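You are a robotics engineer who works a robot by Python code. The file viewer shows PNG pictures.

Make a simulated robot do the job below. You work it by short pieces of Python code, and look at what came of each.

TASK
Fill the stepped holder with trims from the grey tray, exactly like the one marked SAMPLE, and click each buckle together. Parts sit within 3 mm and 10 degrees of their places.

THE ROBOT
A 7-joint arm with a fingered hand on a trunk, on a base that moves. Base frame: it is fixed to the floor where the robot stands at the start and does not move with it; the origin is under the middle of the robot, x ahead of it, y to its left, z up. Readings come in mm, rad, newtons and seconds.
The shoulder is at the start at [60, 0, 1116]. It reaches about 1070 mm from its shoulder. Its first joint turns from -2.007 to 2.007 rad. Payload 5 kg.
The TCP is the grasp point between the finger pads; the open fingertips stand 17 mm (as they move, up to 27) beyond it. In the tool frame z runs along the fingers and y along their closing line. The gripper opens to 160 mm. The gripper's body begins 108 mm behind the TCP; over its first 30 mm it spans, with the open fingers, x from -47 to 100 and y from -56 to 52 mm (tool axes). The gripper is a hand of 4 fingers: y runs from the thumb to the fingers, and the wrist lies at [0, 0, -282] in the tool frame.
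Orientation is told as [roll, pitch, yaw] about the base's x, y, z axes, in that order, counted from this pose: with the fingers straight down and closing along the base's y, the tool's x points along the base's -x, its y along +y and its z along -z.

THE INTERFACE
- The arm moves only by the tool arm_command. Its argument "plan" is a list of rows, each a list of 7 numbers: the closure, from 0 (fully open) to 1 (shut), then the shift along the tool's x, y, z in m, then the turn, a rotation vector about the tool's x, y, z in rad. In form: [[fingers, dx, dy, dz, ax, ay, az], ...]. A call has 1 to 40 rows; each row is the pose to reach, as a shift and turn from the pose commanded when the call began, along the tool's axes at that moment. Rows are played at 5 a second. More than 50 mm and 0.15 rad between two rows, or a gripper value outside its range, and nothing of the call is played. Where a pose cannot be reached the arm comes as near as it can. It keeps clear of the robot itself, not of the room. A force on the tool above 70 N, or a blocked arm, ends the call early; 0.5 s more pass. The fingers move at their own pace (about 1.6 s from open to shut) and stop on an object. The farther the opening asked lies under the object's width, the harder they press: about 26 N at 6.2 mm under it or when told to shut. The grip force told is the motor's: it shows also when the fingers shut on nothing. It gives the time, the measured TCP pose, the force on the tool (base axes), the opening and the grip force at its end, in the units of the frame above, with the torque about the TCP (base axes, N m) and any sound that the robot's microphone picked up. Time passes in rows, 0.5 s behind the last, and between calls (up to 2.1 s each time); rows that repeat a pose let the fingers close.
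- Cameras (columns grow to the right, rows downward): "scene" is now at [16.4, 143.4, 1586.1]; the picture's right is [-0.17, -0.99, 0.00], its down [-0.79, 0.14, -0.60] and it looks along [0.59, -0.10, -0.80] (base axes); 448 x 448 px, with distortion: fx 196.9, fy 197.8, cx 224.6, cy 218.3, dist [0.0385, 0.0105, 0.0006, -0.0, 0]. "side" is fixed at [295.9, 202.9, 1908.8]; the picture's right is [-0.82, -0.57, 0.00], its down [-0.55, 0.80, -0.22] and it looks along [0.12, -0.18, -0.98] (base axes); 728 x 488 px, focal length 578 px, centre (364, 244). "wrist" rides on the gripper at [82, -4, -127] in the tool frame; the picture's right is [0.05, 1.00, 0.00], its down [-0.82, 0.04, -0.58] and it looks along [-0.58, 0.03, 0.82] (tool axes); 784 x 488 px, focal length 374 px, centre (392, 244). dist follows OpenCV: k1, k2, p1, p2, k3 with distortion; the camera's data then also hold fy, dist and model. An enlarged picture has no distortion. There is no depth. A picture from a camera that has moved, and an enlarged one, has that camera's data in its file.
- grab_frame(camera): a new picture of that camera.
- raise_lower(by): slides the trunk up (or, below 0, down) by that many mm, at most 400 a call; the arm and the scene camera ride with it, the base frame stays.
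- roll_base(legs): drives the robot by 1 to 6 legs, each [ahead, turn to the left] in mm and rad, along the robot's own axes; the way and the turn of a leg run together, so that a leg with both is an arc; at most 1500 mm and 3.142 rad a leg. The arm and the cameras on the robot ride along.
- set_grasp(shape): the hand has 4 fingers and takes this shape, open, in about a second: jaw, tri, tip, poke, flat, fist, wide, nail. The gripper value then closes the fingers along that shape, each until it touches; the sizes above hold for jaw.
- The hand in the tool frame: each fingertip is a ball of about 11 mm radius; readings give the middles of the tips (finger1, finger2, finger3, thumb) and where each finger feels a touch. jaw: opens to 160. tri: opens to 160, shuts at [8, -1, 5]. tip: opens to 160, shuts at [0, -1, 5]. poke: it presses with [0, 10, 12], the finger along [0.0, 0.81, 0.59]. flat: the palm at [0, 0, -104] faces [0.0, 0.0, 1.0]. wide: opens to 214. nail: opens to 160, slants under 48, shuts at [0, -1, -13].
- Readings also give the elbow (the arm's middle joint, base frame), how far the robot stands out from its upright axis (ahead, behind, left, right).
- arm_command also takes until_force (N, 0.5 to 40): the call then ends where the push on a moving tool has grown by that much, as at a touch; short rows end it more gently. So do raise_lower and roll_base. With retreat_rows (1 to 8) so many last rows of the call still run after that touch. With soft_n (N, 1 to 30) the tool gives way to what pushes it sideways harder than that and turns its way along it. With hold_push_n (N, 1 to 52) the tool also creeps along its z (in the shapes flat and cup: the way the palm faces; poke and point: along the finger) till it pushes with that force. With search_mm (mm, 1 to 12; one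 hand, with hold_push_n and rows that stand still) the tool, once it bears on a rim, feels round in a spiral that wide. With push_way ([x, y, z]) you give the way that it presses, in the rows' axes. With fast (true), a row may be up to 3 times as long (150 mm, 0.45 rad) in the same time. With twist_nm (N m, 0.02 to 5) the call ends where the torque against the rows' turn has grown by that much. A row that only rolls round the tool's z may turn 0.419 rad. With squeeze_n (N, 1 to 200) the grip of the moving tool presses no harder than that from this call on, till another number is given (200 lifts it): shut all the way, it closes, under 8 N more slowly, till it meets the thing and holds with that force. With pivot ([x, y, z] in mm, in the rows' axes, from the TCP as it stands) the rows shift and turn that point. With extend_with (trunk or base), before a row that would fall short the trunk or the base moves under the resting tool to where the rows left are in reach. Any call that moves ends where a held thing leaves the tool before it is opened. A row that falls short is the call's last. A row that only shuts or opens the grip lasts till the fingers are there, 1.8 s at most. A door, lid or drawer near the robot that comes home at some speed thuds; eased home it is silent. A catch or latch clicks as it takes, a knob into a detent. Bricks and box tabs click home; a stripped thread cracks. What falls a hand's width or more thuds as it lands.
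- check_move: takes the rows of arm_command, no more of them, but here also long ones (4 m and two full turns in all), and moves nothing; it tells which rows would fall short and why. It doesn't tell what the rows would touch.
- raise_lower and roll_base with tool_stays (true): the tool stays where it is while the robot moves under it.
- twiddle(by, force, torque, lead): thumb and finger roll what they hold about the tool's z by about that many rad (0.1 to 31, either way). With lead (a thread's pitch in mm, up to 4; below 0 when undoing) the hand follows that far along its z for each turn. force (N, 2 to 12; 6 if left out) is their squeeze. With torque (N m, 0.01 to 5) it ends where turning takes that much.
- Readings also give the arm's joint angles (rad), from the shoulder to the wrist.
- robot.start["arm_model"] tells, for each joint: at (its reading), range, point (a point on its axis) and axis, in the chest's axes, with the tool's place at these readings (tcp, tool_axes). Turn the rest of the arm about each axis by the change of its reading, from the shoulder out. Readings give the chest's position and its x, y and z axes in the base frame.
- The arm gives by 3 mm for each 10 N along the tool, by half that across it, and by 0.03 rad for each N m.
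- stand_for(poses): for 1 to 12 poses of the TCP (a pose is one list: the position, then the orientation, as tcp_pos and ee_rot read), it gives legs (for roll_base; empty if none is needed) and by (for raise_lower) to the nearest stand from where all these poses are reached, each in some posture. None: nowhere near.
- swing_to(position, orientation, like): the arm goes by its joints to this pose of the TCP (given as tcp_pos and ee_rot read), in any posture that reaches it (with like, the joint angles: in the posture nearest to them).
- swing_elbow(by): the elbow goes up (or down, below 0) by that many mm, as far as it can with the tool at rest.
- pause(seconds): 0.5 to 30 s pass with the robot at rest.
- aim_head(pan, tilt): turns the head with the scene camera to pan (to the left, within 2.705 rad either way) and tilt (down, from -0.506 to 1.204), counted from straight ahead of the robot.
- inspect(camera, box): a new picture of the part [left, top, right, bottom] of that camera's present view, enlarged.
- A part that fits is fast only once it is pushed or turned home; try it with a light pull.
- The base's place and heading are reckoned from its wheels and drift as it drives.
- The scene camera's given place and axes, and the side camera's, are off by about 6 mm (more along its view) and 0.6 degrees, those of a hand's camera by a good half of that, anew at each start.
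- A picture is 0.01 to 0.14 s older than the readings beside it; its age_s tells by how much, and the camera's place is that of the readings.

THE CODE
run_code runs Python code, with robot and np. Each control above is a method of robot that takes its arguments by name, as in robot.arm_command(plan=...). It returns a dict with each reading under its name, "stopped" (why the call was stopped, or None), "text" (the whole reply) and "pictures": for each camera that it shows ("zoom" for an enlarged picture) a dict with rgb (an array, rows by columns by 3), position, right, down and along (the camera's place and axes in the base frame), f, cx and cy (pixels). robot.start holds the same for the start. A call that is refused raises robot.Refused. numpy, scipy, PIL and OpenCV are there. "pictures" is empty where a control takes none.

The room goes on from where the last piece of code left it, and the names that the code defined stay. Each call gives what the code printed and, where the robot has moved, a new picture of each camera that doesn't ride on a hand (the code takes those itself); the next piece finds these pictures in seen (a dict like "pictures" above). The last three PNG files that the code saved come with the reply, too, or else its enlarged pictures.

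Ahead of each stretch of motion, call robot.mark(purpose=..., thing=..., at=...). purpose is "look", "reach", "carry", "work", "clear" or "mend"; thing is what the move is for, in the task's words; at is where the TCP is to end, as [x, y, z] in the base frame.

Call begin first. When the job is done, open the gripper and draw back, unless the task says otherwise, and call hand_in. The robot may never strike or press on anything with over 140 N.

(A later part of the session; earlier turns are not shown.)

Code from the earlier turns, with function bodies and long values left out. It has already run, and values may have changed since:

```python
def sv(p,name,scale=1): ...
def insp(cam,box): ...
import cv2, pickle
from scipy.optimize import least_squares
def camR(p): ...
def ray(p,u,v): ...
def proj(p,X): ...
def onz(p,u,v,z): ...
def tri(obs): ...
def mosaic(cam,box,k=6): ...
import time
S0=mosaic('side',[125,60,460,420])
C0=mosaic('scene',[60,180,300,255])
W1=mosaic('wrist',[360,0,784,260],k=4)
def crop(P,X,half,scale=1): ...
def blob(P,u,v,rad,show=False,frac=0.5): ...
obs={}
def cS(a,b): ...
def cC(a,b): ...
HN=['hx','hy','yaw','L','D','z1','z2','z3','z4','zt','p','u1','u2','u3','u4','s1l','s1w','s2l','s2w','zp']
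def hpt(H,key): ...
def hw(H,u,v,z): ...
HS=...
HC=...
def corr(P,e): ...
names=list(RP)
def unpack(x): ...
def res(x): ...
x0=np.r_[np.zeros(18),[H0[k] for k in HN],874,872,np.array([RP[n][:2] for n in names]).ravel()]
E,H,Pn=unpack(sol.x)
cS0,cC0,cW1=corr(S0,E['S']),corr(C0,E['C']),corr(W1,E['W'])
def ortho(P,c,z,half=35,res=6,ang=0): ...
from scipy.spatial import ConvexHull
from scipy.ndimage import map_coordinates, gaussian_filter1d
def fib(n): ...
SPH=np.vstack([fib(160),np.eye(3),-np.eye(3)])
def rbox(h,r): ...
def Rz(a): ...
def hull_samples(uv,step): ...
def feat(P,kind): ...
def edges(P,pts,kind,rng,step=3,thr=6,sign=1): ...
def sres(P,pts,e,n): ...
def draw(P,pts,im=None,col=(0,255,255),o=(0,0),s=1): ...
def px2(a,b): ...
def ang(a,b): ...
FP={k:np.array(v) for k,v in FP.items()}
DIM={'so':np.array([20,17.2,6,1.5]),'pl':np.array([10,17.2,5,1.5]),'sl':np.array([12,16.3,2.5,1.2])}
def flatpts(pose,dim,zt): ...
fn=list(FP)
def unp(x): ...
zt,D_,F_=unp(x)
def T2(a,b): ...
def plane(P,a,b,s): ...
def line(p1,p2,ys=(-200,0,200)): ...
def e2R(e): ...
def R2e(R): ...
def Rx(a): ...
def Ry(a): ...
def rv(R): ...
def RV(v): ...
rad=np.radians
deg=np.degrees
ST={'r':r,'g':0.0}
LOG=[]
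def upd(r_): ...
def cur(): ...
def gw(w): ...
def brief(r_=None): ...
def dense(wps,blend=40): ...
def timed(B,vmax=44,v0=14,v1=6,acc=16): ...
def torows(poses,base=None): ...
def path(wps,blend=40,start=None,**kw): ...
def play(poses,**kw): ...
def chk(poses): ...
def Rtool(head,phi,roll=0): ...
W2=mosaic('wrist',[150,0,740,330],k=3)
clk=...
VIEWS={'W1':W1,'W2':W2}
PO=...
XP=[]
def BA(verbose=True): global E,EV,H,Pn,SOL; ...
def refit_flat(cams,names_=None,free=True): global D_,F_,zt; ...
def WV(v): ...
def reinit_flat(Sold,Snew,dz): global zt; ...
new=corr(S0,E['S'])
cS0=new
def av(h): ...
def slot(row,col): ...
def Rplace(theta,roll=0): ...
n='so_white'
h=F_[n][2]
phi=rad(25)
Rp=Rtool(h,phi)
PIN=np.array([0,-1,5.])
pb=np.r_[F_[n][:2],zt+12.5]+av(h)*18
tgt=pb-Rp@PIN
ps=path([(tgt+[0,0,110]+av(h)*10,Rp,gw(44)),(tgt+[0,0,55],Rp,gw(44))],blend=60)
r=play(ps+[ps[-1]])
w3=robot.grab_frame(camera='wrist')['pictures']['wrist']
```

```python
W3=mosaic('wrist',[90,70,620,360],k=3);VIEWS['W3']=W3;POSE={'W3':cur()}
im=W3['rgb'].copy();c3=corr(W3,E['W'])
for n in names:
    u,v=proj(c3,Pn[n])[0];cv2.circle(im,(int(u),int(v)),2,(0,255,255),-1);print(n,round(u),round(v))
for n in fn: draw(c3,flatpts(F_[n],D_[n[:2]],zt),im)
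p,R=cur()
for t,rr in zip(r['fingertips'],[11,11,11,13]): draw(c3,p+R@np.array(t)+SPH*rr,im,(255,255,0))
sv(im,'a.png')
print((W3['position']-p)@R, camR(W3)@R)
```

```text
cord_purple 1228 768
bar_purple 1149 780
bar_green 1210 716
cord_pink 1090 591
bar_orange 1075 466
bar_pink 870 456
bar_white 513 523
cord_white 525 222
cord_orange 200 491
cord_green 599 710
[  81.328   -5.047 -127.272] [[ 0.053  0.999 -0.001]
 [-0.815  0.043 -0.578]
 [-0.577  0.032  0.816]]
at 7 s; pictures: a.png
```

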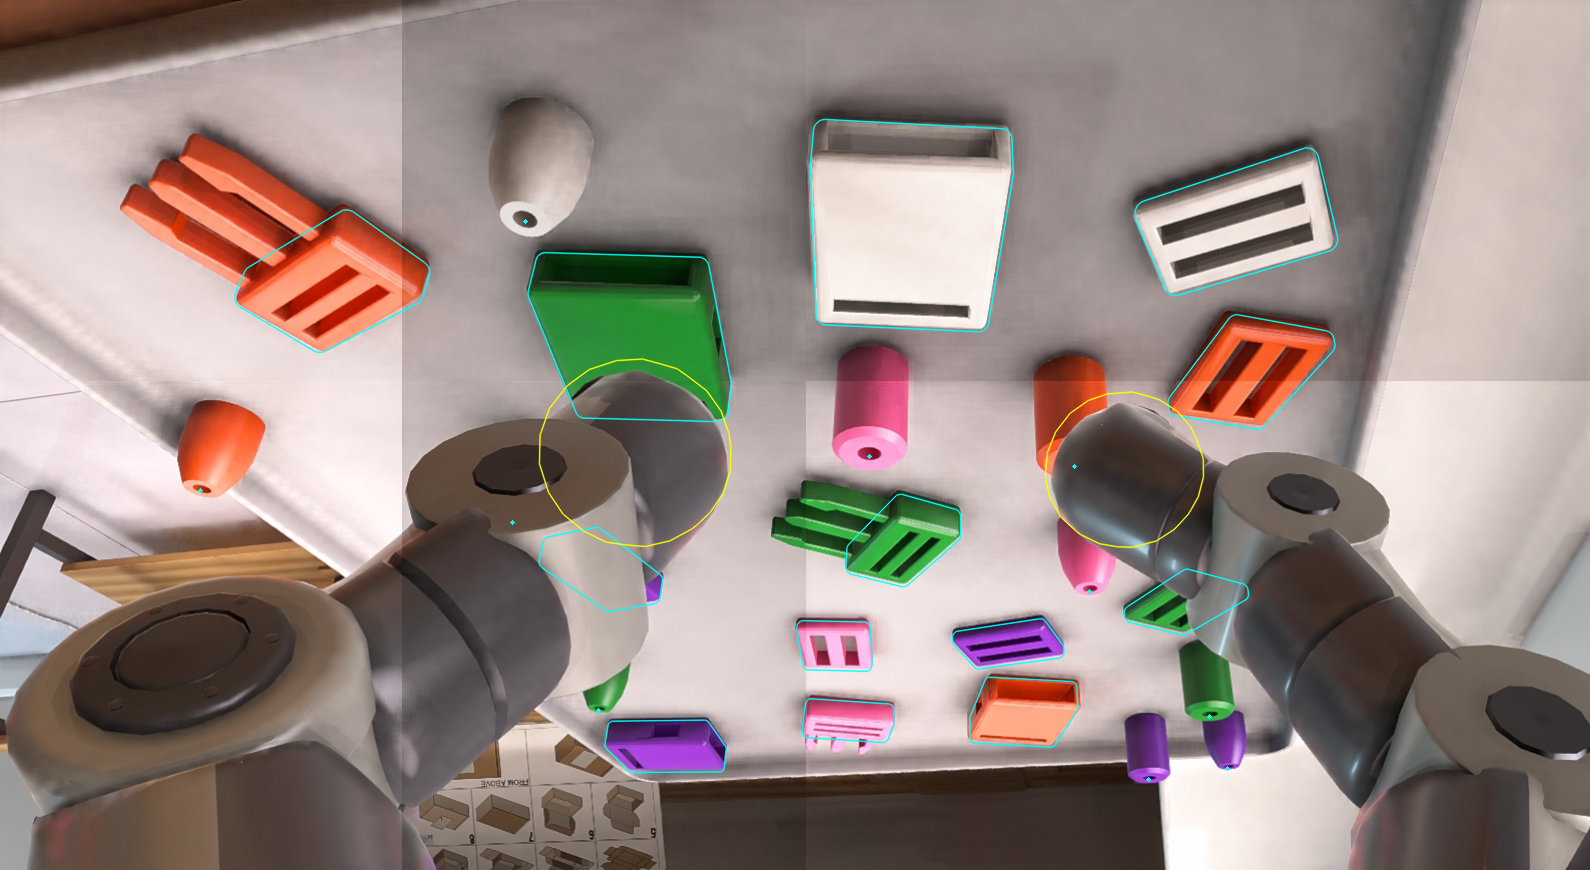

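```python
def hole(P,X,rh,ro,it=3):
    """centre of the dark bore in a top face near X, found in a top view at that height"""
    c=np.array(X[:2],float);res=10;half=ro+2
    for _ in range(it):
        g=ortho(P,c,X[2],half=half,res=res).astype(float).sum(2);n_=g.shape[0]
        a=-(np.arange(n_)-(n_-1)/2)/res;A,B=np.meshgrid(a,a,indexing='ij');rr=np.hypot(A,B)
        ring=np.median(g[(rr>rh+.6)&(rr<ro)]);lo=np.percentile(g[rr<rh*.7],70)
        w=np.clip(((ring-g)/(ring-lo+1e-6)-.3)/.4,0,1)*(rr<ro)
        c=c+np.array([(w*A).sum(),(w*B).sum()])/w.sum()
    return proj(P,[*c,X[2]])[0],c,np.sqrt(w.sum()/np.pi)/res
for n in ['cord_white','bar_pink','cord_orange','cord_pink','bar_green','bar_purple']:
    uv,c,rr=hole(c3,Pn[n]+[0,0,.3],*((2.4,5) if n[0]=='b' else (1.7,3)));print(n,uv,c-Pn[n][:2],rr)
    if n in('cord_white','bar_pink','cord_pink','cord_orange','bar_green','bar_purple'):PO.append(('W3',n,uv,.7))
BA()
new=corr(S0,E['S']);reinit_flat(cS0,new,Pn['bar_pink'][2]-23.6-zt);cS0=new
refit_flat([(cS0,1),(WV('W1'),1),(WV('W2'),1),(WV('W3'),1)])
for n in fn:print(n,F_[n][:2],deg(F_[n][2]).round(1))
for v in VIEWS: print(v,VIEWS[v]['position'])
def ballfit(P,pts,X0):
    """ball through outline pixels, lying in the tool's plane x=0"""
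    pass
Z=mosaic('wrist',[255,180,525,275],k=6);sv(Z,'a.png')
```

```text
cord_white [524.764 218.883] [0.505 0.831] 1.8935266964618376
bar_pink [869.05  453.069] [0.401 1.578] 2.4348030547889516
cord_orange [196.075 493.47 ] [-1.515 -0.412] 1.9414540532585456
cord_pink [1089.956  587.996] [0.315 2.429] 1.8193860727814446
bar_green [1205.387  718.985] [-1.436 -1.44 ] 3.160746834355256
bar_purple [1154.724  779.787] [2.301 0.634] 3.140102810204979
rms 0.88 max 8.9
{'S': array([-1.524, -0.64 ,  4.352, -0.001,  0.001,  0.001]), 'C': array([ 0.253, -3.441, -3.795,  0.001, -0.002, -0.007]), 'W': array([ 0.846, -2.364, -1.882,  0.002, -0.007,  0.003])}
sdW [0.908 1.118 1.529 0.001 0.002 0.002] sd holder [1.135 1.257 1.657]
{'hx': 547.58, 'hy': 284.254, 'yaw': -0.064, 'L': 107.291, 'D': 41.866, 'z1': 906.293, 'z2': 895.735, 'z3': 885.18, 'z4': 873.399, 'zt': 859.715, 'p': 51.765, 'u1': 62.909, 'u2': 20.933, 'u3': -21.011, 'u4': -62.591, 's1l': 18.357, 's1w': 7.252, 's2l': 17.417, 's2w': 3.911, 'zp': 882.552}
bar z [588.095  26.365 886.884] {'W1': array([ 0.003,  0.012, -0.034, -0.   , -0.001, -0.   ]), 'W2': array([-0.036, -0.069,  0.014, -0.   , -0.   , -0.001]), 'W3': array([0.052, 0.011, 0.002, 0.001, 0.001, 0.001])}
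tray z 862.9485579351143 {'so': array([20.786, 16.732,  6.063,  2.229]), 'pl': array([ 9.773, 16.814,  4.724,  1.801]), 'sl': array([11.768, 15.852,  2.849,  1.82 ])} 0.6175606168443437
so_white [607.912  69.505] 71.8
so_green [545.555  53.484] 73.2
so_orange [ 581.778 -179.957] 69.8
so_purple [ 432.886 -187.56 ] -11.1
pl_orange [494.705  84.006] -76.8
pl_green [574.726 -43.955] -42.3
pl_purple [485.255 -39.926] 8.2
pl_pink [ 514.817 -176.505] 69.0
sl_white [665.364  52.97 ] 100.6
sl_orange [666.906   7.031] -30.7
sl_green [ 646.505 -105.261] -41.1
sl_purple [ 588.251 -123.838] 97.0
sl_pink [ 531.622 -112.422] -18.8
W1 [ 409.8 -222.3 1282.8]
W2 [ 498.7  -40.7 1158.8]
W3 [ 649.4  210.4 1017.3]
at 7 s; pictures: a.png
```

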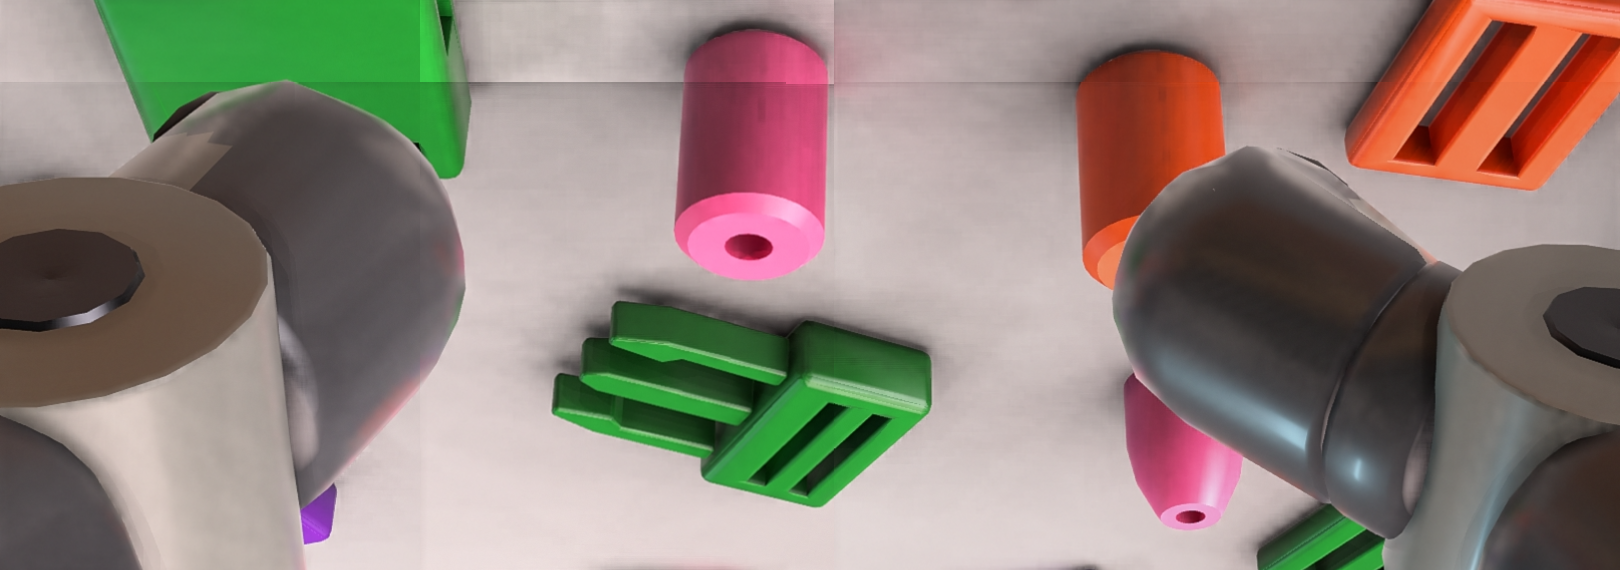

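```python
PO=[o for o in PO if not(o[0]=='W3' and o[1] in('cord_orange','bar_green','bar_purple'))]
PO+=[('W3','cord_orange',(202,487),1.2),('W3','bar_green',(1209,714),1.2),('W3','bar_purple',(1149,777),1.2)]
HUE={'green':(40,80),'orange':(0,20),'purple':(122,148),'pink':(155,178)}
def cmask(P,col):
    key='_m'+col
    if key not in P:
        hsv=cv2.cvtColor(P['rgb'],cv2.COLOR_RGB2HSV)
        if col=='white': P[key]=(hsv[...,1]<50)&(hsv[...,2]>110)
        else: a,b=HUE[col];P[key]=(hsv[...,0]>=a)&(hsv[...,0]<=b)&(hsv[...,1]>(55 if col=='pink' else 90))
    return P[key]
def pedges(P,pts,col,rng,step=5,kind=None,thr=6):
    if ((pts-P['position'])@P['along']).min()<20: return np.zeros((0,2)),np.zeros((0,2))
    e,nn=edges(P,pts,kind or ('rgb' if col=='white' else 'sat'),rng,step=step,thr=thr)
    if not len(e): return e,nn
    m=cmask(P,col);Hh,Ww=m.shape
    def at(q): q=np.round(q).astype(int);return m[np.clip(q[:,1],0,Hh-1),np.clip(q[:,0],0,Ww-1)]
    ok=at(e-3*nn)
    if col!='white': ok&=~at(e+3*nn)
    return e[ok],nn[ok]
SEEN={'S':list(fn),'W1':[n for n in fn if n!='sl_white'],'W2':['so_purple','so_orange','pl_pink','pl_green','sl_pink','sl_purple','sl_green','sl_orange'],'W3':['so_white','so_green','so_purple','so_orange','pl_orange','pl_green','sl_white','sl_orange','sl_pink','sl_purple']}
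def BA2(rngs=(6,3)):
    global E,H,Pn,EV,SOL,zt,D_,F_,cS0,cC0
    vn=list(VIEWS);nv=len(vn);k0=len(x0)+6*nv
    def up(x):
        E_,H_,P_=unpack(x[:len(x0)]);V_={v:x[len(x0)+6*i:len(x0)+6*i+6] for i,v in enumerate(vn)}
        cs={'S':corr(S0,E_['S']),'C':corr(C0,E_['C'])}
        for v in vn: cs[v]=corr(corr(VIEWS[v],E_['W']),V_[v])
        return (E_,H_,P_,V_,cs,*unp(x[k0:k0+13+3*len(fn)]),x[-1])
    for P in [S0]+list(VIEWS.values()):
        feat(P,'sat');[cmask(P,c) for c in list(HUE)+['white']]
    x=np.r_[E['S'],E['C'],E['W'],[H[k] for k in HN],Pn['bar_pink'][2],Pn['cord_pink'][2],np.array([Pn[n][:2] for n in names]).ravel(),np.concatenate([EV.get(v,np.zeros(6)) for v in vn]),zt,np.concatenate([D_[k] for k in DIM]),np.concatenate([F_[n] for n in fn]),0.3]
    for rng in rngs:
        E_,H_,P_,V_,cs,z_,d_,f_,bias=up(x);ED=[]
        for v,ns in SEEN.items():
            for n in ns:
                e,nn=pedges(cs[v],flatpts(f_[n],d_[n[:2]],z_),n[3:],rng,step=8)
                if len(e):ED.append((n,v,e,nn))
        def rf(x):
            E_,H_,P_,V_,cs,z_,d_,f_,bias=up(x)
            r_=[(proj(cs[v],P_[k] if isinstance(k,str) else hpt(H_,k))[0]-uv)/s for v,k,uv,s in PO]
            for c,(a,b) in {'S':(4,0.006),'C':(4,0.006),'W':(2,0.0035)}.items(): r_+=[E_[c][:3]/np.array([a,a,a*1.5]),E_[c][3:]/b]
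            for v in vn: r_+=[V_[v][:3]/.25,V_[v][3:]/.0008]
            for f in XP: r_.append(np.atleast_1d(f(E_,H_,P_,z_)))
            bx={k:rbox(d_[k][:3],d_[k][3]) for k in d_}
            pts={n:bx[n[:2]]@Rz(f_[n][2]).T+[f_[n][0],f_[n][1],z_+d_[n[:2]][2]] for n in fn}
            r_+=[(sres(cs[v],pts[n],e,nn)+(0 if 'white' in n else bias))/(2.5 if 'white' in n else 1.5) for n,v,e,nn in ED]
            return np.concatenate(r_)
        s=least_squares(rf,x,x_scale='jac',loss='soft_l1',f_scale=1,max_nfev=12);x=s.x
    E,H,Pn,EV,cs,zt,D_,F_,bias=up(x);SOL=s;cS0,cC0=cs['S'],cs['C']
    sd=np.sqrt(np.diag(np.linalg.inv(s.jac.T@s.jac)))
    print('med',np.median(np.abs(s.fun)).round(2),'max',np.abs(s.fun).max().round(1),'bias',bias);print(E);print('sdW',sd[12:18],'sd holder',sd[[18,19,23]])
    print({k:round(float(v),3) for k,v in H.items()});print('tray',zt,D_,'bar',Pn['bar_pink'][2]-zt,'cord',Pn['cord_pink'][2]-zt);print({v:EV[v] for v in vn})
BA()
new=corr(S0,E['S']);reinit_flat(cS0,new,Pn['bar_pink'][2]-23.6-zt);cS0=new
t0=time.time();BA2((9,5,3));print(time.time()-t0)
for n in fn:print(n,F_[n][:2],deg(F_[n][2]).round(1))
```

```text
rms 0.51 max 2.2
{'S': array([ 0.445,  0.287,  5.207,  0.001, -0.001, -0.002]), 'C': array([ 1.949, -3.167, -3.521,  0.001, -0.003, -0.01 ]), 'W': array([ 1.212, -1.997, -2.654, -0.   , -0.008, -0.001])}
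sdW [0.892 1.106 1.545 0.001 0.002 0.002] sd holder [1.137 1.264 1.654]
{'hx': 546.358, 'hy': 283.324, 'yaw': -0.06, 'L': 107.1, 'D': 41.796, 'z1': 907.216, 'z2': 896.654, 'z3': 886.097, 'z4': 874.324, 'zt': 860.66, 'p': 51.675, 'u1': 62.803, 'u2': 20.898, 'u3': -20.974, 'u4': -62.494, 's1l': 18.326, 's1w': 7.244, 's2l': 17.387, 's2w': 3.906, 'zp': 883.473}
bar z [587.726  25.879 887.895] {'W1': array([-0.048, -0.059, -0.062,  0.   , -0.   ,  0.   ]), 'W2': array([ 0.063, -0.11 ,  0.16 ,  0.   ,  0.   , -0.   ]), 'W3': array([ 0.01 ,  0.13 , -0.12 , -0.001, -0.   ,  0.   ])}
med 0.32 max 2.2 bias 0.10820008915973975
{'S': array([ 0.442,  0.327,  5.36 ,  0.001, -0.001, -0.002]), 'C': array([ 1.928, -3.15 , -3.498,  0.001, -0.003, -0.01 ]), 'W': array([ 1.254, -2.014, -2.619, -0.   , -0.008, -0.001])}
sdW [0.753 1.129 1.704 0.001 0.002 0.002] sd holder [1.024 1.311 1.743]
{'hx': 546.249, 'hy': 283.372, 'yaw': -0.06, 'L': 107.095, 'D': 41.788, 'z1': 907.229, 'z2': 896.649, 'z3': 886.081, 'z4': 874.306, 'zt': 860.59, 'p': 51.669, 'u1': 62.794, 'u2': 20.909, 'u3': -20.948, 'u4': -62.475, 's1l': 18.315, 's1w': 7.239, 's2l': 17.385, 's2w': 3.91, 'zp': 883.499}
tray 864.3674251701029 {'so': array([20.716, 16.696,  6.005,  2.265]), 'pl': array([ 9.589, 16.693,  4.872,  1.936]), 'sl': array([11.702, 15.838,  2.679,  2.104])} bar 23.503401601531095 cord 19.514110582764147
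{'W1': array([-0.062, -0.076, -0.032,  0.   , -0.   ,  0.   ]), 'W2': array([ 0.071, -0.118,  0.112,  0.   ,  0.   , -0.001]), 'W3': array([ 0.1  ,  0.137, -0.092, -0.001, -0.   ,  0.001])}
25.272499084472656
so_white [607.629  69.064] 71.7
so_green [545.084  52.862] 73.3
so_orange [ 582.037 -180.219] 70.5
so_purple [ 433.273 -188.155] -11.1
pl_orange [494.103  83.348] -78.5
pl_green [574.478 -44.329] -42.2
pl_purple [485.089 -40.6  ] 8.7
pl_pink [ 514.967 -176.914] 71.5
sl_white [665.226  52.425] 100.4
sl_orange [666.493   6.884] -31.4
sl_green [ 646.442 -105.254] -40.7
sl_purple [ 588.298 -124.012] 97.6
sl_pink [ 531.68  -112.795] -19.6
at 7 s; pictures: none, as the robot has not moved
```

```python
def hull_samples(uv,step):
    h=ConvexHull(uv);iv=h.vertices;V=uv[iv];V2=np.roll(V,-1,0);d=V2-V;l=np.hypot(*d.T);s=np.r_[0,np.cumsum(l)]
    t=np.arange(0,s[-1],step);i=np.searchsorted(s,t,'right')-1;f=(t-s[i])/l[i]
    p=V[i]+d[i]*f[:,None];n=np.stack([d[i,1],-d[i,0]],1)/l[i][:,None]
    return p,np.c_[n,iv[i],np.roll(iv,-1)[i],f]
def edges(P,pts,kind,rng,step=3,thr=6,sign=1):
    p,N=hull_samples(proj(P,pts),step);n=N[:,:2];t=np.arange(-rng,rng+.01,.5)
    q=p[:,None]+n[:,None]*t[None,:,None]
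    if kind=='rgb':
        g=0
        for c in range(3):
            v=map_coordinates(P['rgb'][...,c],[q[...,1],q[...,0]],order=1,mode='nearest',output=np.float32);g=g+gaussian_filter1d(v,2,axis=1,order=1)**2
        g=2*np.sqrt(g)
    else:
        v=map_coordinates(feat(P,kind),[q[...,1],q[...,0]],order=1,mode='nearest');g=-2*gaussian_filter1d(v,2,axis=1,order=1)
        g=g*sign if sign else np.abs(g)
    k=(g*np.exp(-0.5*(t/(rng*1.2))**2)).argmax(1);ii=np.arange(len(p));kk=np.clip(k,1,len(t)-2)
    a,b,c=g[ii,kk-1],g[ii,kk],g[ii,kk+1];off=np.clip(0.5*(a-c)/(a-2*b+c-1e-9),-1,1)*.5
    Hh,Ww=P['rgb'].shape[:2]
    ok=(b>thr)&(k==kk)&(p[:,0]>rng)&(p[:,1]>rng)&(p[:,0]<Ww-rng)&(p[:,1]<Hh-rng)
    return (p+n*(t[kk]+off)[:,None])[ok],N[ok]
def sres(P,pts,e,N):
    uv=proj(P,pts);f=N[:,4:5]
    return ((uv[N[:,2].astype(int)]*(1-f)+uv[N[:,3].astype(int)]*f-e)*N[:,:2]).sum(1)
def pedges(P,pts,col,rng,step=5,kind=None,thr=6):
    if ((pts-P['position'])@P['along']).min()<20: return np.zeros((0,2)),np.zeros((0,5))
    e,nn=edges(P,pts,kind or ('rgb' if col=='white' else 'sat'),rng,step=step,thr=thr)
    if not len(e): return e,nn
    m=cmask(P,col);Hh,Ww=m.shape
    def at(q): q=np.round(q).astype(int);return m[np.clip(q[:,1],0,Hh-1),np.clip(q[:,0],0,Ww-1)]
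    ok=at(e-3*nn[:,:2])
    if col!='white': ok&=~at(e+3*nn[:,:2])
    return e[ok],nn[ok]
for n in fn:F_[n][2]=FP[n][2]
BA2((7,4,3))
for n in fn:print(n,F_[n][:2],deg(F_[n][2]).round(1))
```

```text
med 0.24 max 2.6 bias 0.40324029206926193
{'S': array([ 1.425,  0.907,  3.822,  0.001, -0.002, -0.   ]), 'C': array([ 1.065, -3.076, -4.799,  0.001, -0.003, -0.008]), 'W': array([ 1.654, -2.093, -3.382, -0.   , -0.009,  0.001])}
sdW [0.742 1.184 1.751 0.001 0.002 0.002] sd holder [1.006 1.362 1.848]
{'hx': 546.737, 'hy': 284.153, 'yaw': -0.062, 'L': 107.273, 'D': 41.853, 'z1': 907.411, 'z2': 896.796, 'z3': 886.202, 'z4': 874.404, 'zt': 860.684, 'p': 51.756, 'u1': 62.882, 'u2': 20.934, 'u3': -20.986, 'u4': -62.574, 's1l': 18.347, 's1w': 7.254, 's2l': 17.415, 's2w': 3.917, 'zp': 883.592}
tray 864.5451023929642 {'so': array([20.688, 16.699,  5.789,  1.802]), 'pl': array([ 9.643, 16.619,  4.683,  1.249]), 'sl': array([11.819, 15.844,  2.477,  1.543])} bar 23.375524933219026 cord 19.35450397996067
{'W1': array([-0.054, -0.098, -0.036,  0.   ,  0.   ,  0.   ]), 'W2': array([ 0.057, -0.122,  0.31 ,  0.   , -0.   , -0.001]), 'W3': array([ 0.017,  0.256, -0.243, -0.001, -0.   ,  0.001])}
so_white [607.804  69.435] 71.7
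so_green [545.107  53.318] 72.9
so_orange [ 581.747 -180.176] 65.7
so_purple [ 432.75  -187.808] -10.8
pl_orange [494.346  83.459] -71.7
pl_green [574.356 -43.964] -42.1
pl_purple [484.918 -40.184] 7.2
pl_pink [ 514.708 -176.48 ] 63.0
sl_white [665.552  52.743] 99.8
sl_orange [666.725   7.081] -26.7
sl_green [ 646.484 -105.167] -40.2
sl_purple [ 588.145 -123.881] 97.6
sl_pink [ 531.442 -112.495] -14.6
at 7 s; pictures: none, as the robot has not moved
```

```python
rows=[]
for P,h,s in [(cS0,90,2),(WV('W1'),120,1.5),(WV('W2'),120,1.5)]:
    r_=[]
    for n in ['so_orange','pl_pink','sl_orange','sl_pink']:
        c,o=crop(P,[*F_[n][:2],zt+4],h,s);c=c.copy();pts=flatpts(F_[n],D_[n[:2]],zt);draw(P,pts,c,o=o,s=s)
        e,nn=pedges(P,pts,n[3:],3,step=8)
        for q in e: cv2.circle(c,tuple(np.round((q-o)*s).astype(int)),2,(255,255,0),-1)
        r_.append(c)
    rows.append(np.hstack(r_))
sv(np.vstack(rows),'a.png');print(SOL.status,SOL.nfev,SOL.message)
```

```text
2 5 `ftol` termination condition is satisfied.
at 7 s; pictures: a.png
```

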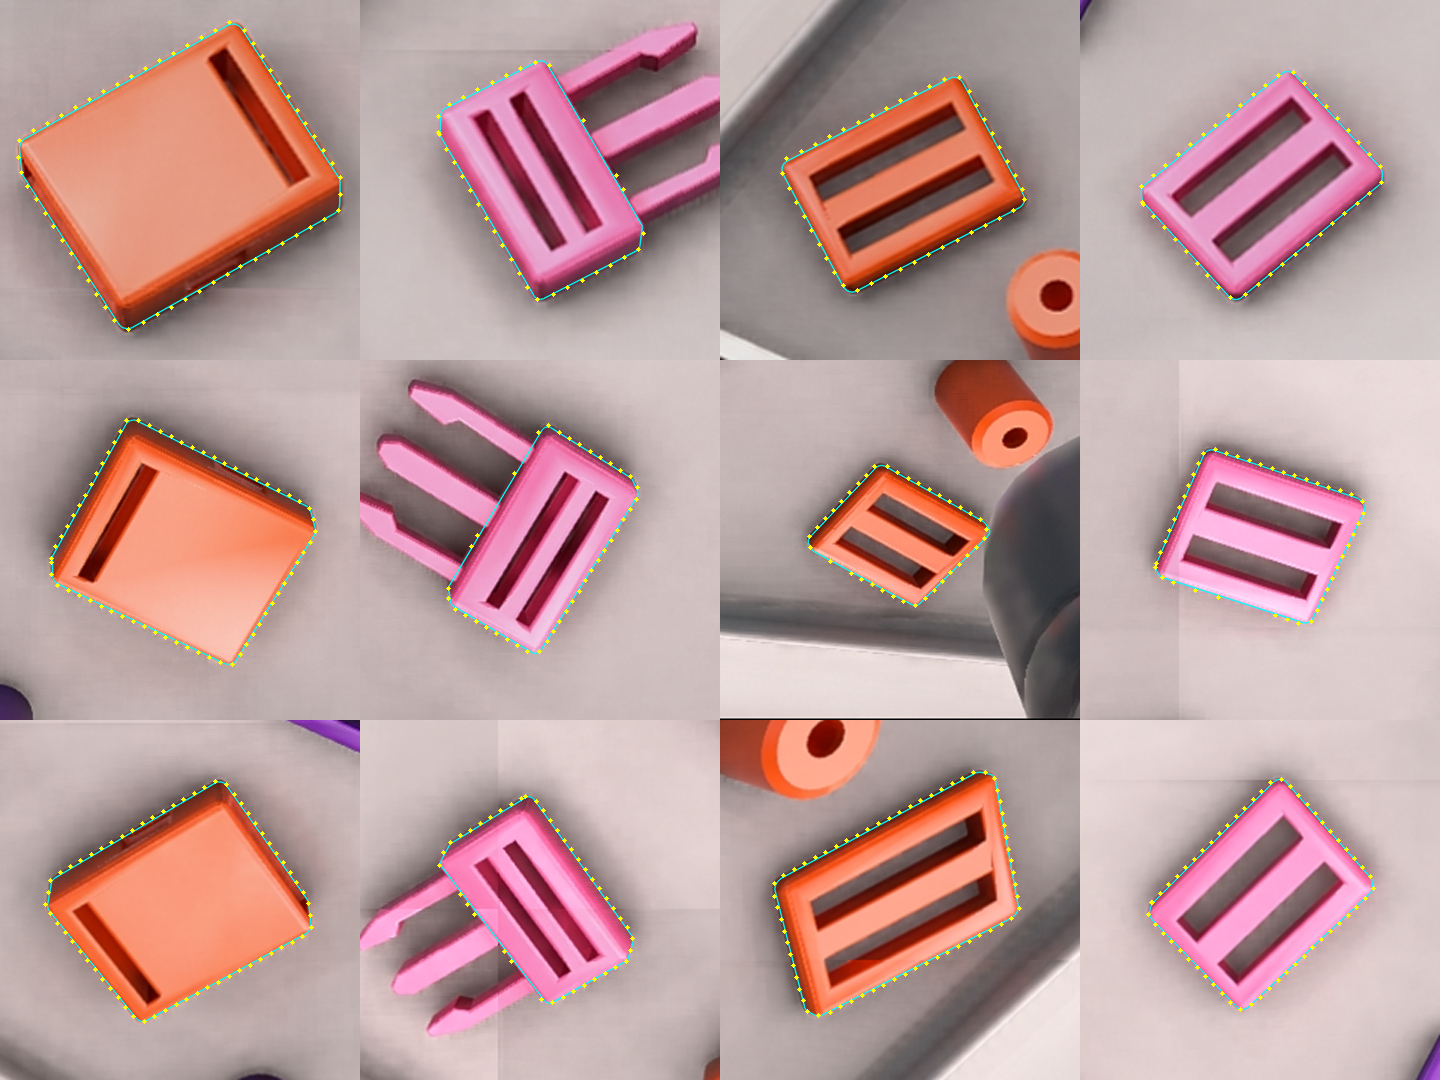

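```python
MOUNT_R=np.array([[0.0514,0.9987,0.001],[-0.8149,0.0426,-0.5781],[-0.5774,0.029,0.816]])
for v,(pp,RR) in {'W1':(np.array(robot.start['tcp_pos']),e2R(robot.start['ee_rot'])),'W2':(np.array(LOG[0]['tcp_pos']),e2R(LOG[0]['ee_rot'])),'W3':POSE['W3']}.items():
    print(v,(VIEWS[v]['position']-pp)@RR,(camR(VIEWS[v])@RR).ravel())
cZ=corr(Z,E['W']);p,R=cur()
def totool(P,p,R):
    Q=dict(P);Q['position']=(P['position']-p)@R;Q['right'],Q['down'],Q['along']=camR(P)@R;return Q
tZ=totool(cZ,p,R)
for nm,pts in {'thumb':[(330,96),(385,122),(420,153),(445,200),(460,250),(464,285),(455,330),(430,378)],'finger':[(1215,157),(1180,174),(1150,200),(1127,235),(1115,280),(1114,310),(1125,350),(1150,385)]}.items():
    def f(x): return [np.linalg.norm(np.cross(np.r_[0.3,x[0],x[1]]-tZ['position'],ray(tZ,*q)))-x[2] for q in pts]
    s=least_squares(f,[-38 if nm=='thumb' else 30,5,12]);print(nm,s.x,np.round(s.fun,2))
```

```text
W1 [  82.7     -4.273 -127.404] [ 0.052  0.999  0.002 -0.815  0.043 -0.578 -0.578  0.028  0.816]
W2 [  82.552   -5.607 -127.551] [ 0.052  0.999 -0.002 -0.815  0.041 -0.578 -0.578  0.031  0.816]
W3 [  81.328   -5.047 -127.272] [ 0.053  0.999 -0.001 -0.815  0.043 -0.578 -0.577  0.032  0.816]
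thumb [-38.082   1.553  12.811] [-0.06  0.06  0.13 -0.15 -0.1   0.09  0.05 -0.02]
finger [30.383  4.453  9.953] [ 0.04 -0.01 -0.03 -0.03 -0.03  0.06  0.07 -0.07]
at 7 s; pictures: none, as the robot has not moved
```

```python
MOUNT_P=np.array([82.3,-4.5,-127.3])
U,_,Vt=np.linalg.svd(np.array([[0.052,0.9987,0.0],[-0.815,0.0425,-0.578],[-0.5775,0.030,0.816]]));MOUNT_R=U@Vt
def campose(P=None):
    """tool pose that goes with a hand-camera picture"""
    P=P or robot.grab_frame(camera='wrist')['pictures']['wrist']
    R=camR(P).T@MOUNT_R;U,_,Vt=np.linalg.svd(R);R=U@Vt
    return P['position']-R@MOUNT_P,R
print(campose(W3)[0],cur()[0],deg(rv(campose(W3)[1]@cur()[1].T)))
PIN=np.array([0.3,-2.8,4.9])
n='so_white';h=F_[n][2];Rp=Rtool(h,rad(25))
pb=np.r_[F_[n][:2],zt+12.5]+av(h)*(20.8-4)
tgt=pb-Rp@PIN;print(tgt)
base=campose(W3)
def play(poses,base=None,quiet=False,**kw):
    assert len(poses)<=40,len(poses)
    r_=upd(robot.arm_command(plan=torows(poses,base),**kw));ST['g']=poses[-1][2]
    p,R=cur()
    if not quiet:brief(r_)
    print('   rows',len(poses),'miss',(p-poses[-1][0]).round(2),deg(rv(R@poses[-1][1].T)).round(2),'stopped',r_['stopped'])
    return r_
g=gw(44)
ps=[(tgt+[0,0,z],Rp,g) for z in [45,35,25,16,9,5,3,1.5,0,-1.5,-3,-4.5,-6,-7.5]]
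r=play(ps,base,until_force=2.5)
w=robot.grab_frame(camera='wrist')['pictures']['wrist'];print(campose(w)[0],tgt)
W4=mosaic('wrist',[200,120,580,360],k=3);sv(W4,'a.png')
```

```text
[614.301  86.892 936.599] [614.8  87.6 936.3] [ 0.022 -0.059  0.101]
[616.29   86.22  881.613]
time_s: 10.4 | tcp_pos: [616.9, 88.1, 882.9] | ee_rot: [-0.005, -0.437, -1.883] | wrist_force: [0.7, 0.2, 1.3] | ft_torque: [-0.02, 0.08, 0.01] | width: 44.8 | grip_force: 0.1 | fingertips: [[30.1, 125.1, -15.0], [0.4, 32.8, 5.7], [-29.9, 124.4, -14.6], [0.7, -34.7, 3.8]] | touch: [-, -, -, [8.2, -39.3, 18.2]] | joint angles: [-0.281, 0.789, 0.065, 1.482, -0.819, 1.401, 0.468] | joints allow a turn about the tool's z of: [4.014, -3.665] | stopped in row 10: the force on the tool changed by as much as was asked; the commanded pose now lies on the row's line, as far along as the tool got
   rows 14 miss [0.61 1.88 8.79] [0.04 0.26 0.25] stopped stopped in row 10: the force on the tool changed by as much as was asked; the commanded pose now lies on the row's line, as far along as the tool got
[617.98   87.386 883.774] [616.29   86.22  881.613]
at 10 s; pictures: scene, side, a.png
```

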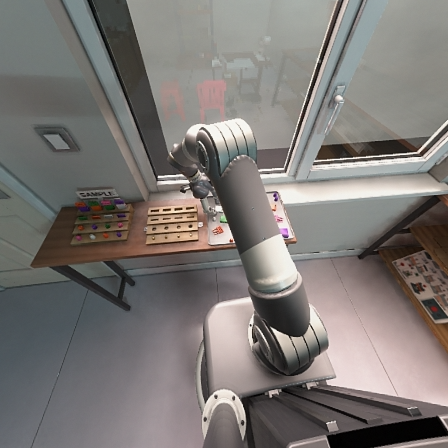

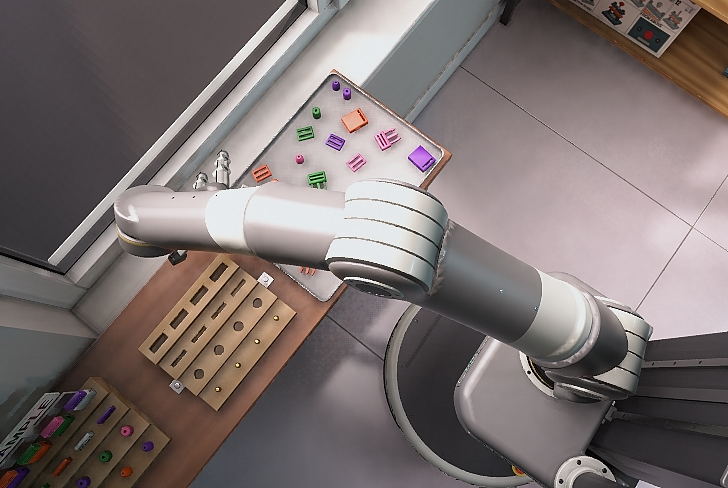

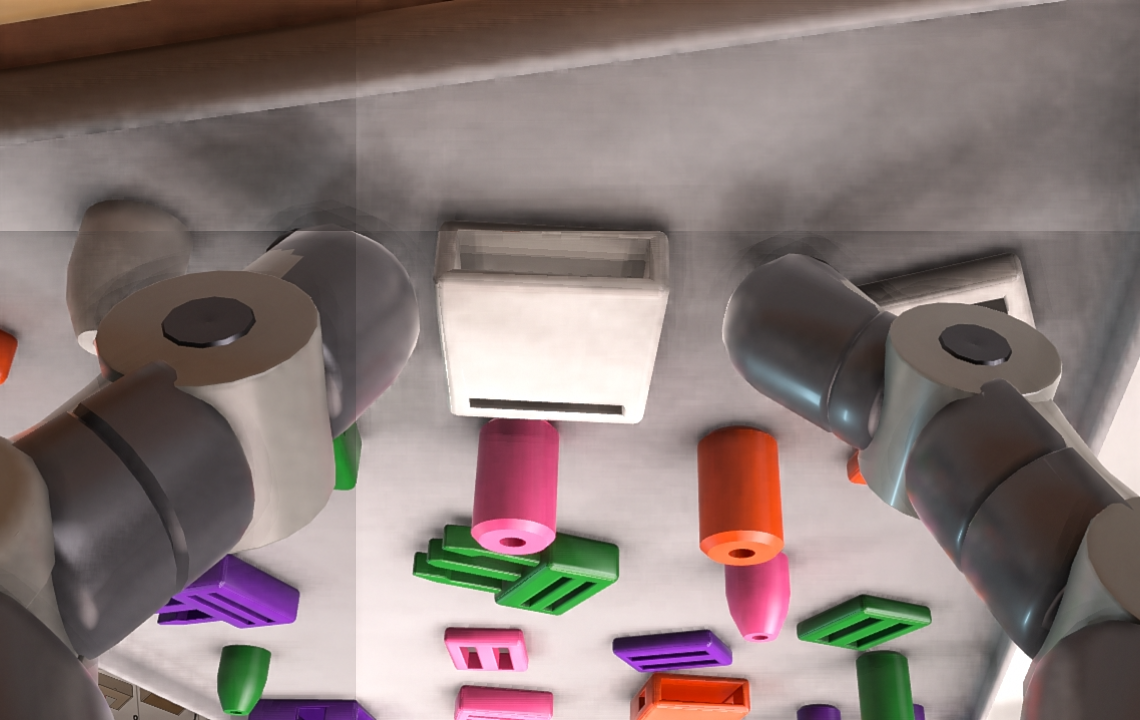

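```python
def WC(P): return corr(P,E['W'])
def boxpts(n): return rbox(D_[n[:2]][:3],D_[n[:2]][3])
def fit_flat(cams,n,rngs=(14,7,4,3),show=None,pose=None,z=None,freez=False):
    x=np.r_[F_[n] if pose is None else pose,zt if z is None else z];x_0=x.copy();B=boxpts(n)
    pts=lambda x:B@Rz(x[2]).T+[x[0],x[1],x[3]+D_[n[:2]][2]]
    for rng in rngs:
        ED=[(P,*pedges(P,pts(x),n[3:],rng)) for P in cams]
        s=least_squares(lambda x:np.r_[np.concatenate([sres(P,pts(x),e,N)+(0 if 'white' in n else .4) for P,e,N in ED]),(x-x_0)/[5,5,.1,.2 if freez else .002]*.7],x,loss='cauchy',f_scale=.8,x_scale='jac');x=s.x
    if show:
        im=cams[0]['rgb'].copy();draw(cams[0],pts(x),im)
        for q in ED[0][1]:cv2.circle(im,tuple(np.round(q).astype(int)),1,(255,255,0),-1)
        sv(im,show)
    print(n,'pose',x[:2],round(deg(x[2]),2),'z',round(x[3],2),'n',len(s.fun),'med',np.median(np.abs(s.fun)).round(2))
    return x
x=fit_flat([WC(W4)],'so_white',show='a.png');x=fit_flat([WC(W4)],'so_white',freez=True)
p,R=campose(W4)
c=np.r_[x[:2],zt+12]+av(x[2])*20.7;print('mouth top edge in tool',(c-p)@R,'heading err',deg(np.arctan2(R[1,0],R[0,0])-x[2]))
print(r['touch'])
```

```text
so_white pose [608.334  69.928] 71.78 z 864.55 n 133 med 0.25
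so_white pose [608.396  70.163] 71.78 z 864.67 n 132 med 0.28
mouth top edge in tool [ 4.291 -3.673  5.999] heading err 0.40680262283243945
[None, None, None, [8.2, -39.3, 18.2]]
at 10 s; pictures: a.png
```

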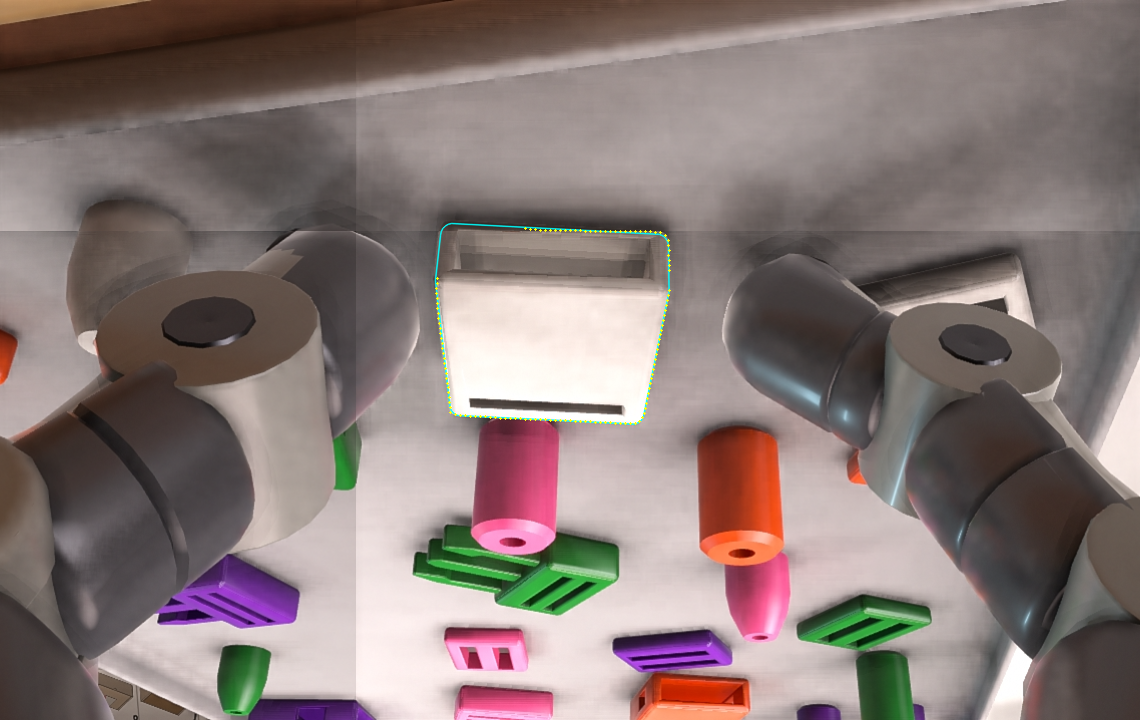

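```python
p,R=campose(W4);a=av(x[2])
q=p+R[:,1]*(-3.1)-a*1.5+[0,0,0.1]
r=play([(q,R,gw(44)),(q,R,gw(44)),(q,R,1.)],(p,R),squeeze_n=8)
W5=mosaic('wrist',[260,160,500,310],k=4);sv(W5,'a.png')
print(campose(W5)[0]-q)
```

```text
time_s: 12.4 | tcp_pos: [612.8, 86.4, 883.4] | ee_rot: [-0.005, -0.437, -1.883] | wrist_force: [0.1, -0.1, 0.9] | mean force: [-0.16, 0.11, 2.29] | ft_torque: [0.02, 0.03, -0.01] | width: 28.1 | grip_force: 3.9 | fingertips: [[29.9, 112.6, -4.2], [0.1, 23.0, 6.5], [-29.8, 112.9, -4.4], [-0.7, -24.1, 3.4]] | touch: [-, [0.7, 16.5, 7.5], -, [1.9, -17.9, 7.7]] | joint angles: [-0.281, 0.78, 0.065, 1.497, -0.817, 1.393, 0.475] | joints allow a turn about the tool's z of: [4.014, -3.665]
   rows 3 miss [-1.76 -0.52 -0.49] [-0.1  -0.03 -0.05] stopped None
[-1.476  0.171 -0.424]
at 12 s; pictures: scene, side, a.png
```

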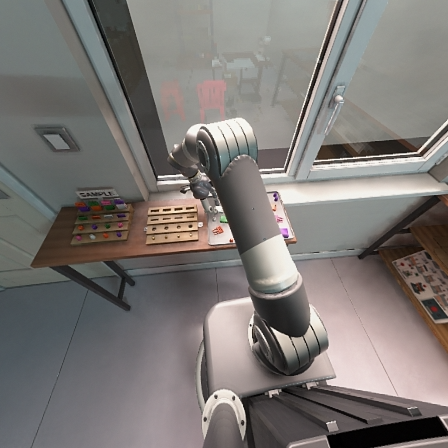

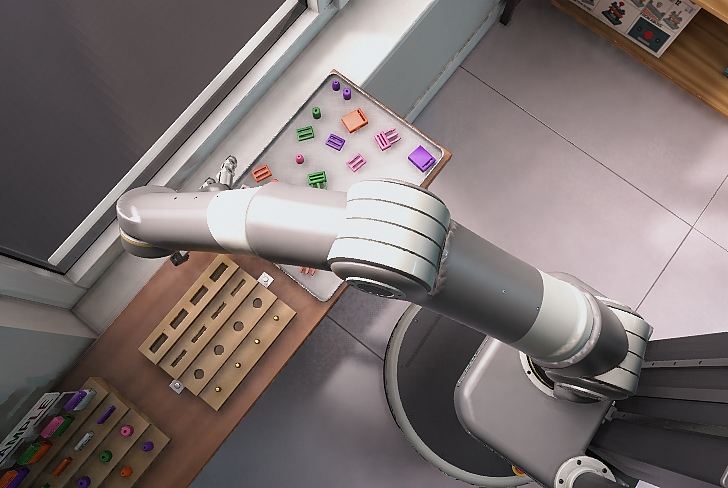

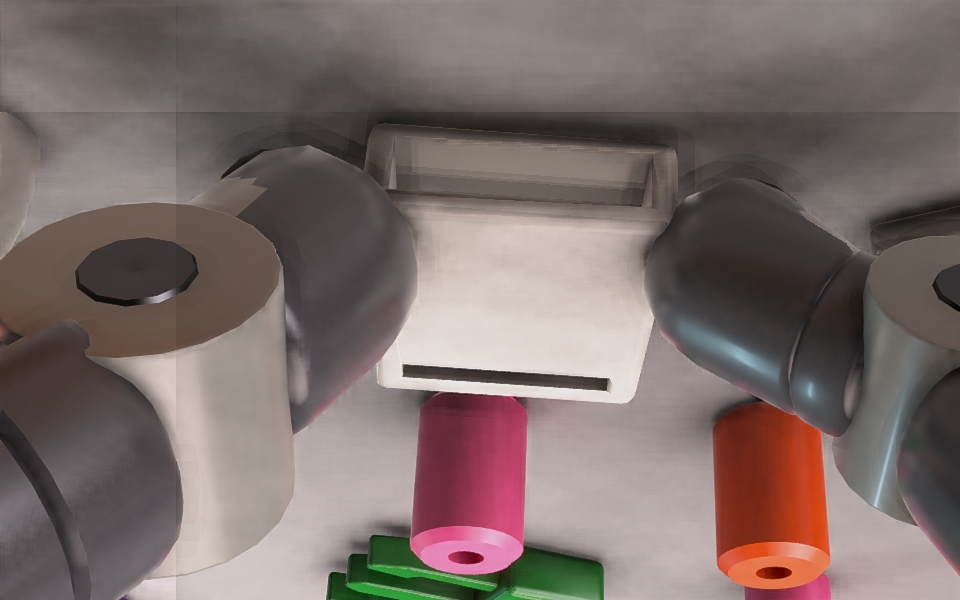

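```python
p,R=campose(W5)
robot.mark(purpose='carry',thing='white buckle socket',at=list(map(float,slot(1,3)+[0,0,40])))
r=play([(p+[0,0,z],R,1.) for z in (2,6,10,10)],(p,R))
W6=mosaic('wrist',[260,160,500,310],k=4);sv(W6,'a.png')
sv(insp('scene',[185,170,260,245]),'b.png',2)
```

```text
time_s: 13.8 | tcp_pos: [615.0, 86.9, 893.2] | ee_rot: [-0.003, -0.436, -1.891] | wrist_force: [-0.4, 0.4, -0.4] | ft_torque: [0.02, -0.01, 0.02] | width: 11.9 | grip_force: 0.1 | fingertips: [[29.8, 123.9, -14.1], [-0.2, 16.3, 5.3], [-30.5, 124.4, -13.8], [0.0, -18.2, 4.1]] | touch: [-, [1.0, 13.8, 18.7], -, [7.9, -19.6, 18.9]] | joint angles: [-0.283, 0.768, 0.063, 1.491, -0.817, 1.415, 0.464] | joints allow a turn about the tool's z of: [4.014, -3.665] | stopped in row 4: the held thing left the tool; the commanded pose is now the measured one
   rows 4 miss [ 1.91 -0.19 -0.27] [-0.07 -0.09 -0.42] stopped stopped in row 4: the held thing left the tool; the commanded pose is now the measured one
at 14 s; pictures: scene, side, a.png, b.png
```

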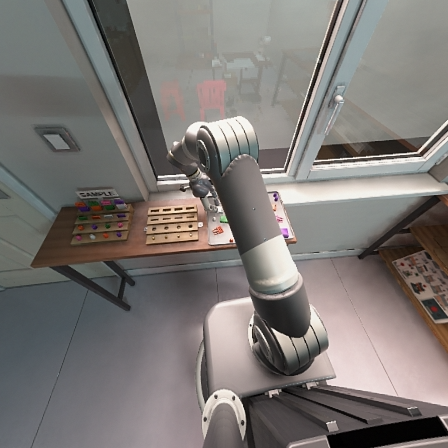

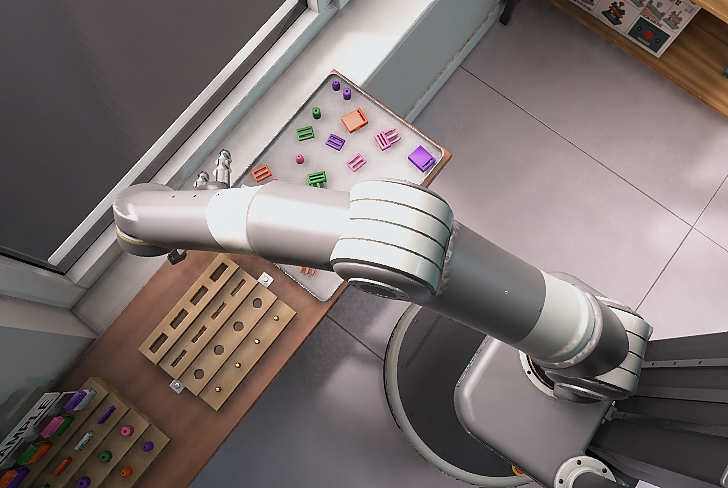

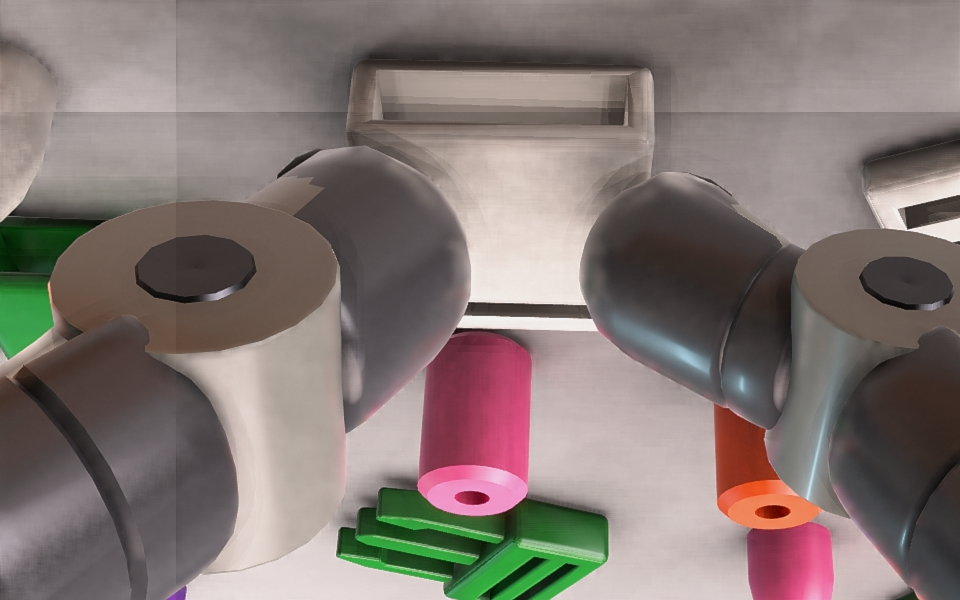

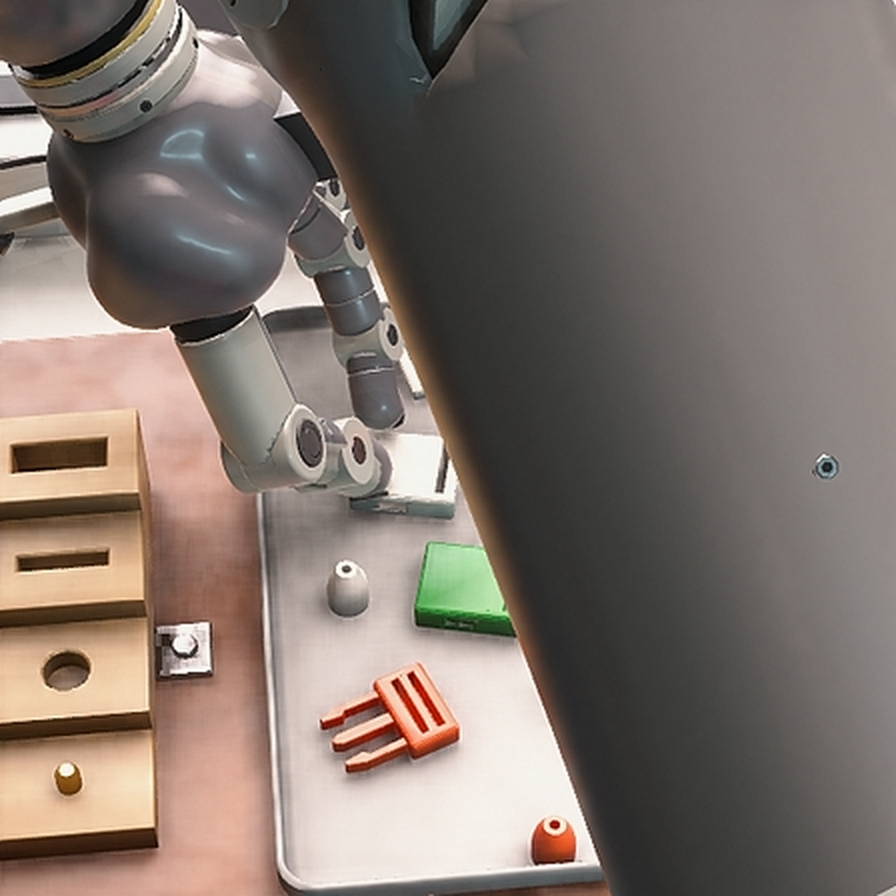

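```python
x5=fit_flat([WC(W5)],'so_white',freez=True,show='a.png',pose=x[:3]);x6=fit_flat([WC(W6)],'so_white',freez=True,show='b.png',pose=x[:3],rngs=(20,10,5,3))
for l in LOG[-4:]:print(l['time_s'],l['width'],l['grip_force'],l['fingertips'],l.get('touch'))
print(W5.keys())
Z=mosaic('wrist',[300,175,470,260],k=6);sv(Z,'c.png',1.4)
```

```text
so_white pose [607.634  67.635] 70.96 z 863.29 n 109 med 0.42
so_white pose [607.546  68.249] 75.42 z 864.64 n 106 med 0.49
7.1 44.8 0.1 [[30.1, 125.1, -15.0], [0.5, 30.0, 5.7], [-29.9, 124.4, -14.6], [0.6, -38.1, 4.3]] None
10.4 44.8 0.1 [[30.1, 125.1, -15.0], [0.4, 32.8, 5.7], [-29.9, 124.4, -14.6], [0.7, -34.7, 3.8]] [None, None, None, [8.2, -39.3, 18.2]]
12.4 28.1 3.9 [[29.9, 112.6, -4.2], [0.1, 23.0, 6.5], [-29.8, 112.9, -4.4], [-0.7, -24.1, 3.4]] [None, [0.7, 16.5, 7.5], None, [1.9, -17.9, 7.7]]
13.8 11.9 0.1 [[29.8, 123.9, -14.1], [-0.2, 16.3, 5.3], [-30.5, 124.4, -13.8], [0.0, -18.2, 4.1]] [None, [1.0, 13.8, 18.7], None, [7.9, -19.6, 18.9]]
dict_keys(['position', 'right', 'down', 'along', 'f', 'cx', 'cy', 'cam', 'rgb'])
at 14 s; pictures: a.png, b.png, c.png
```

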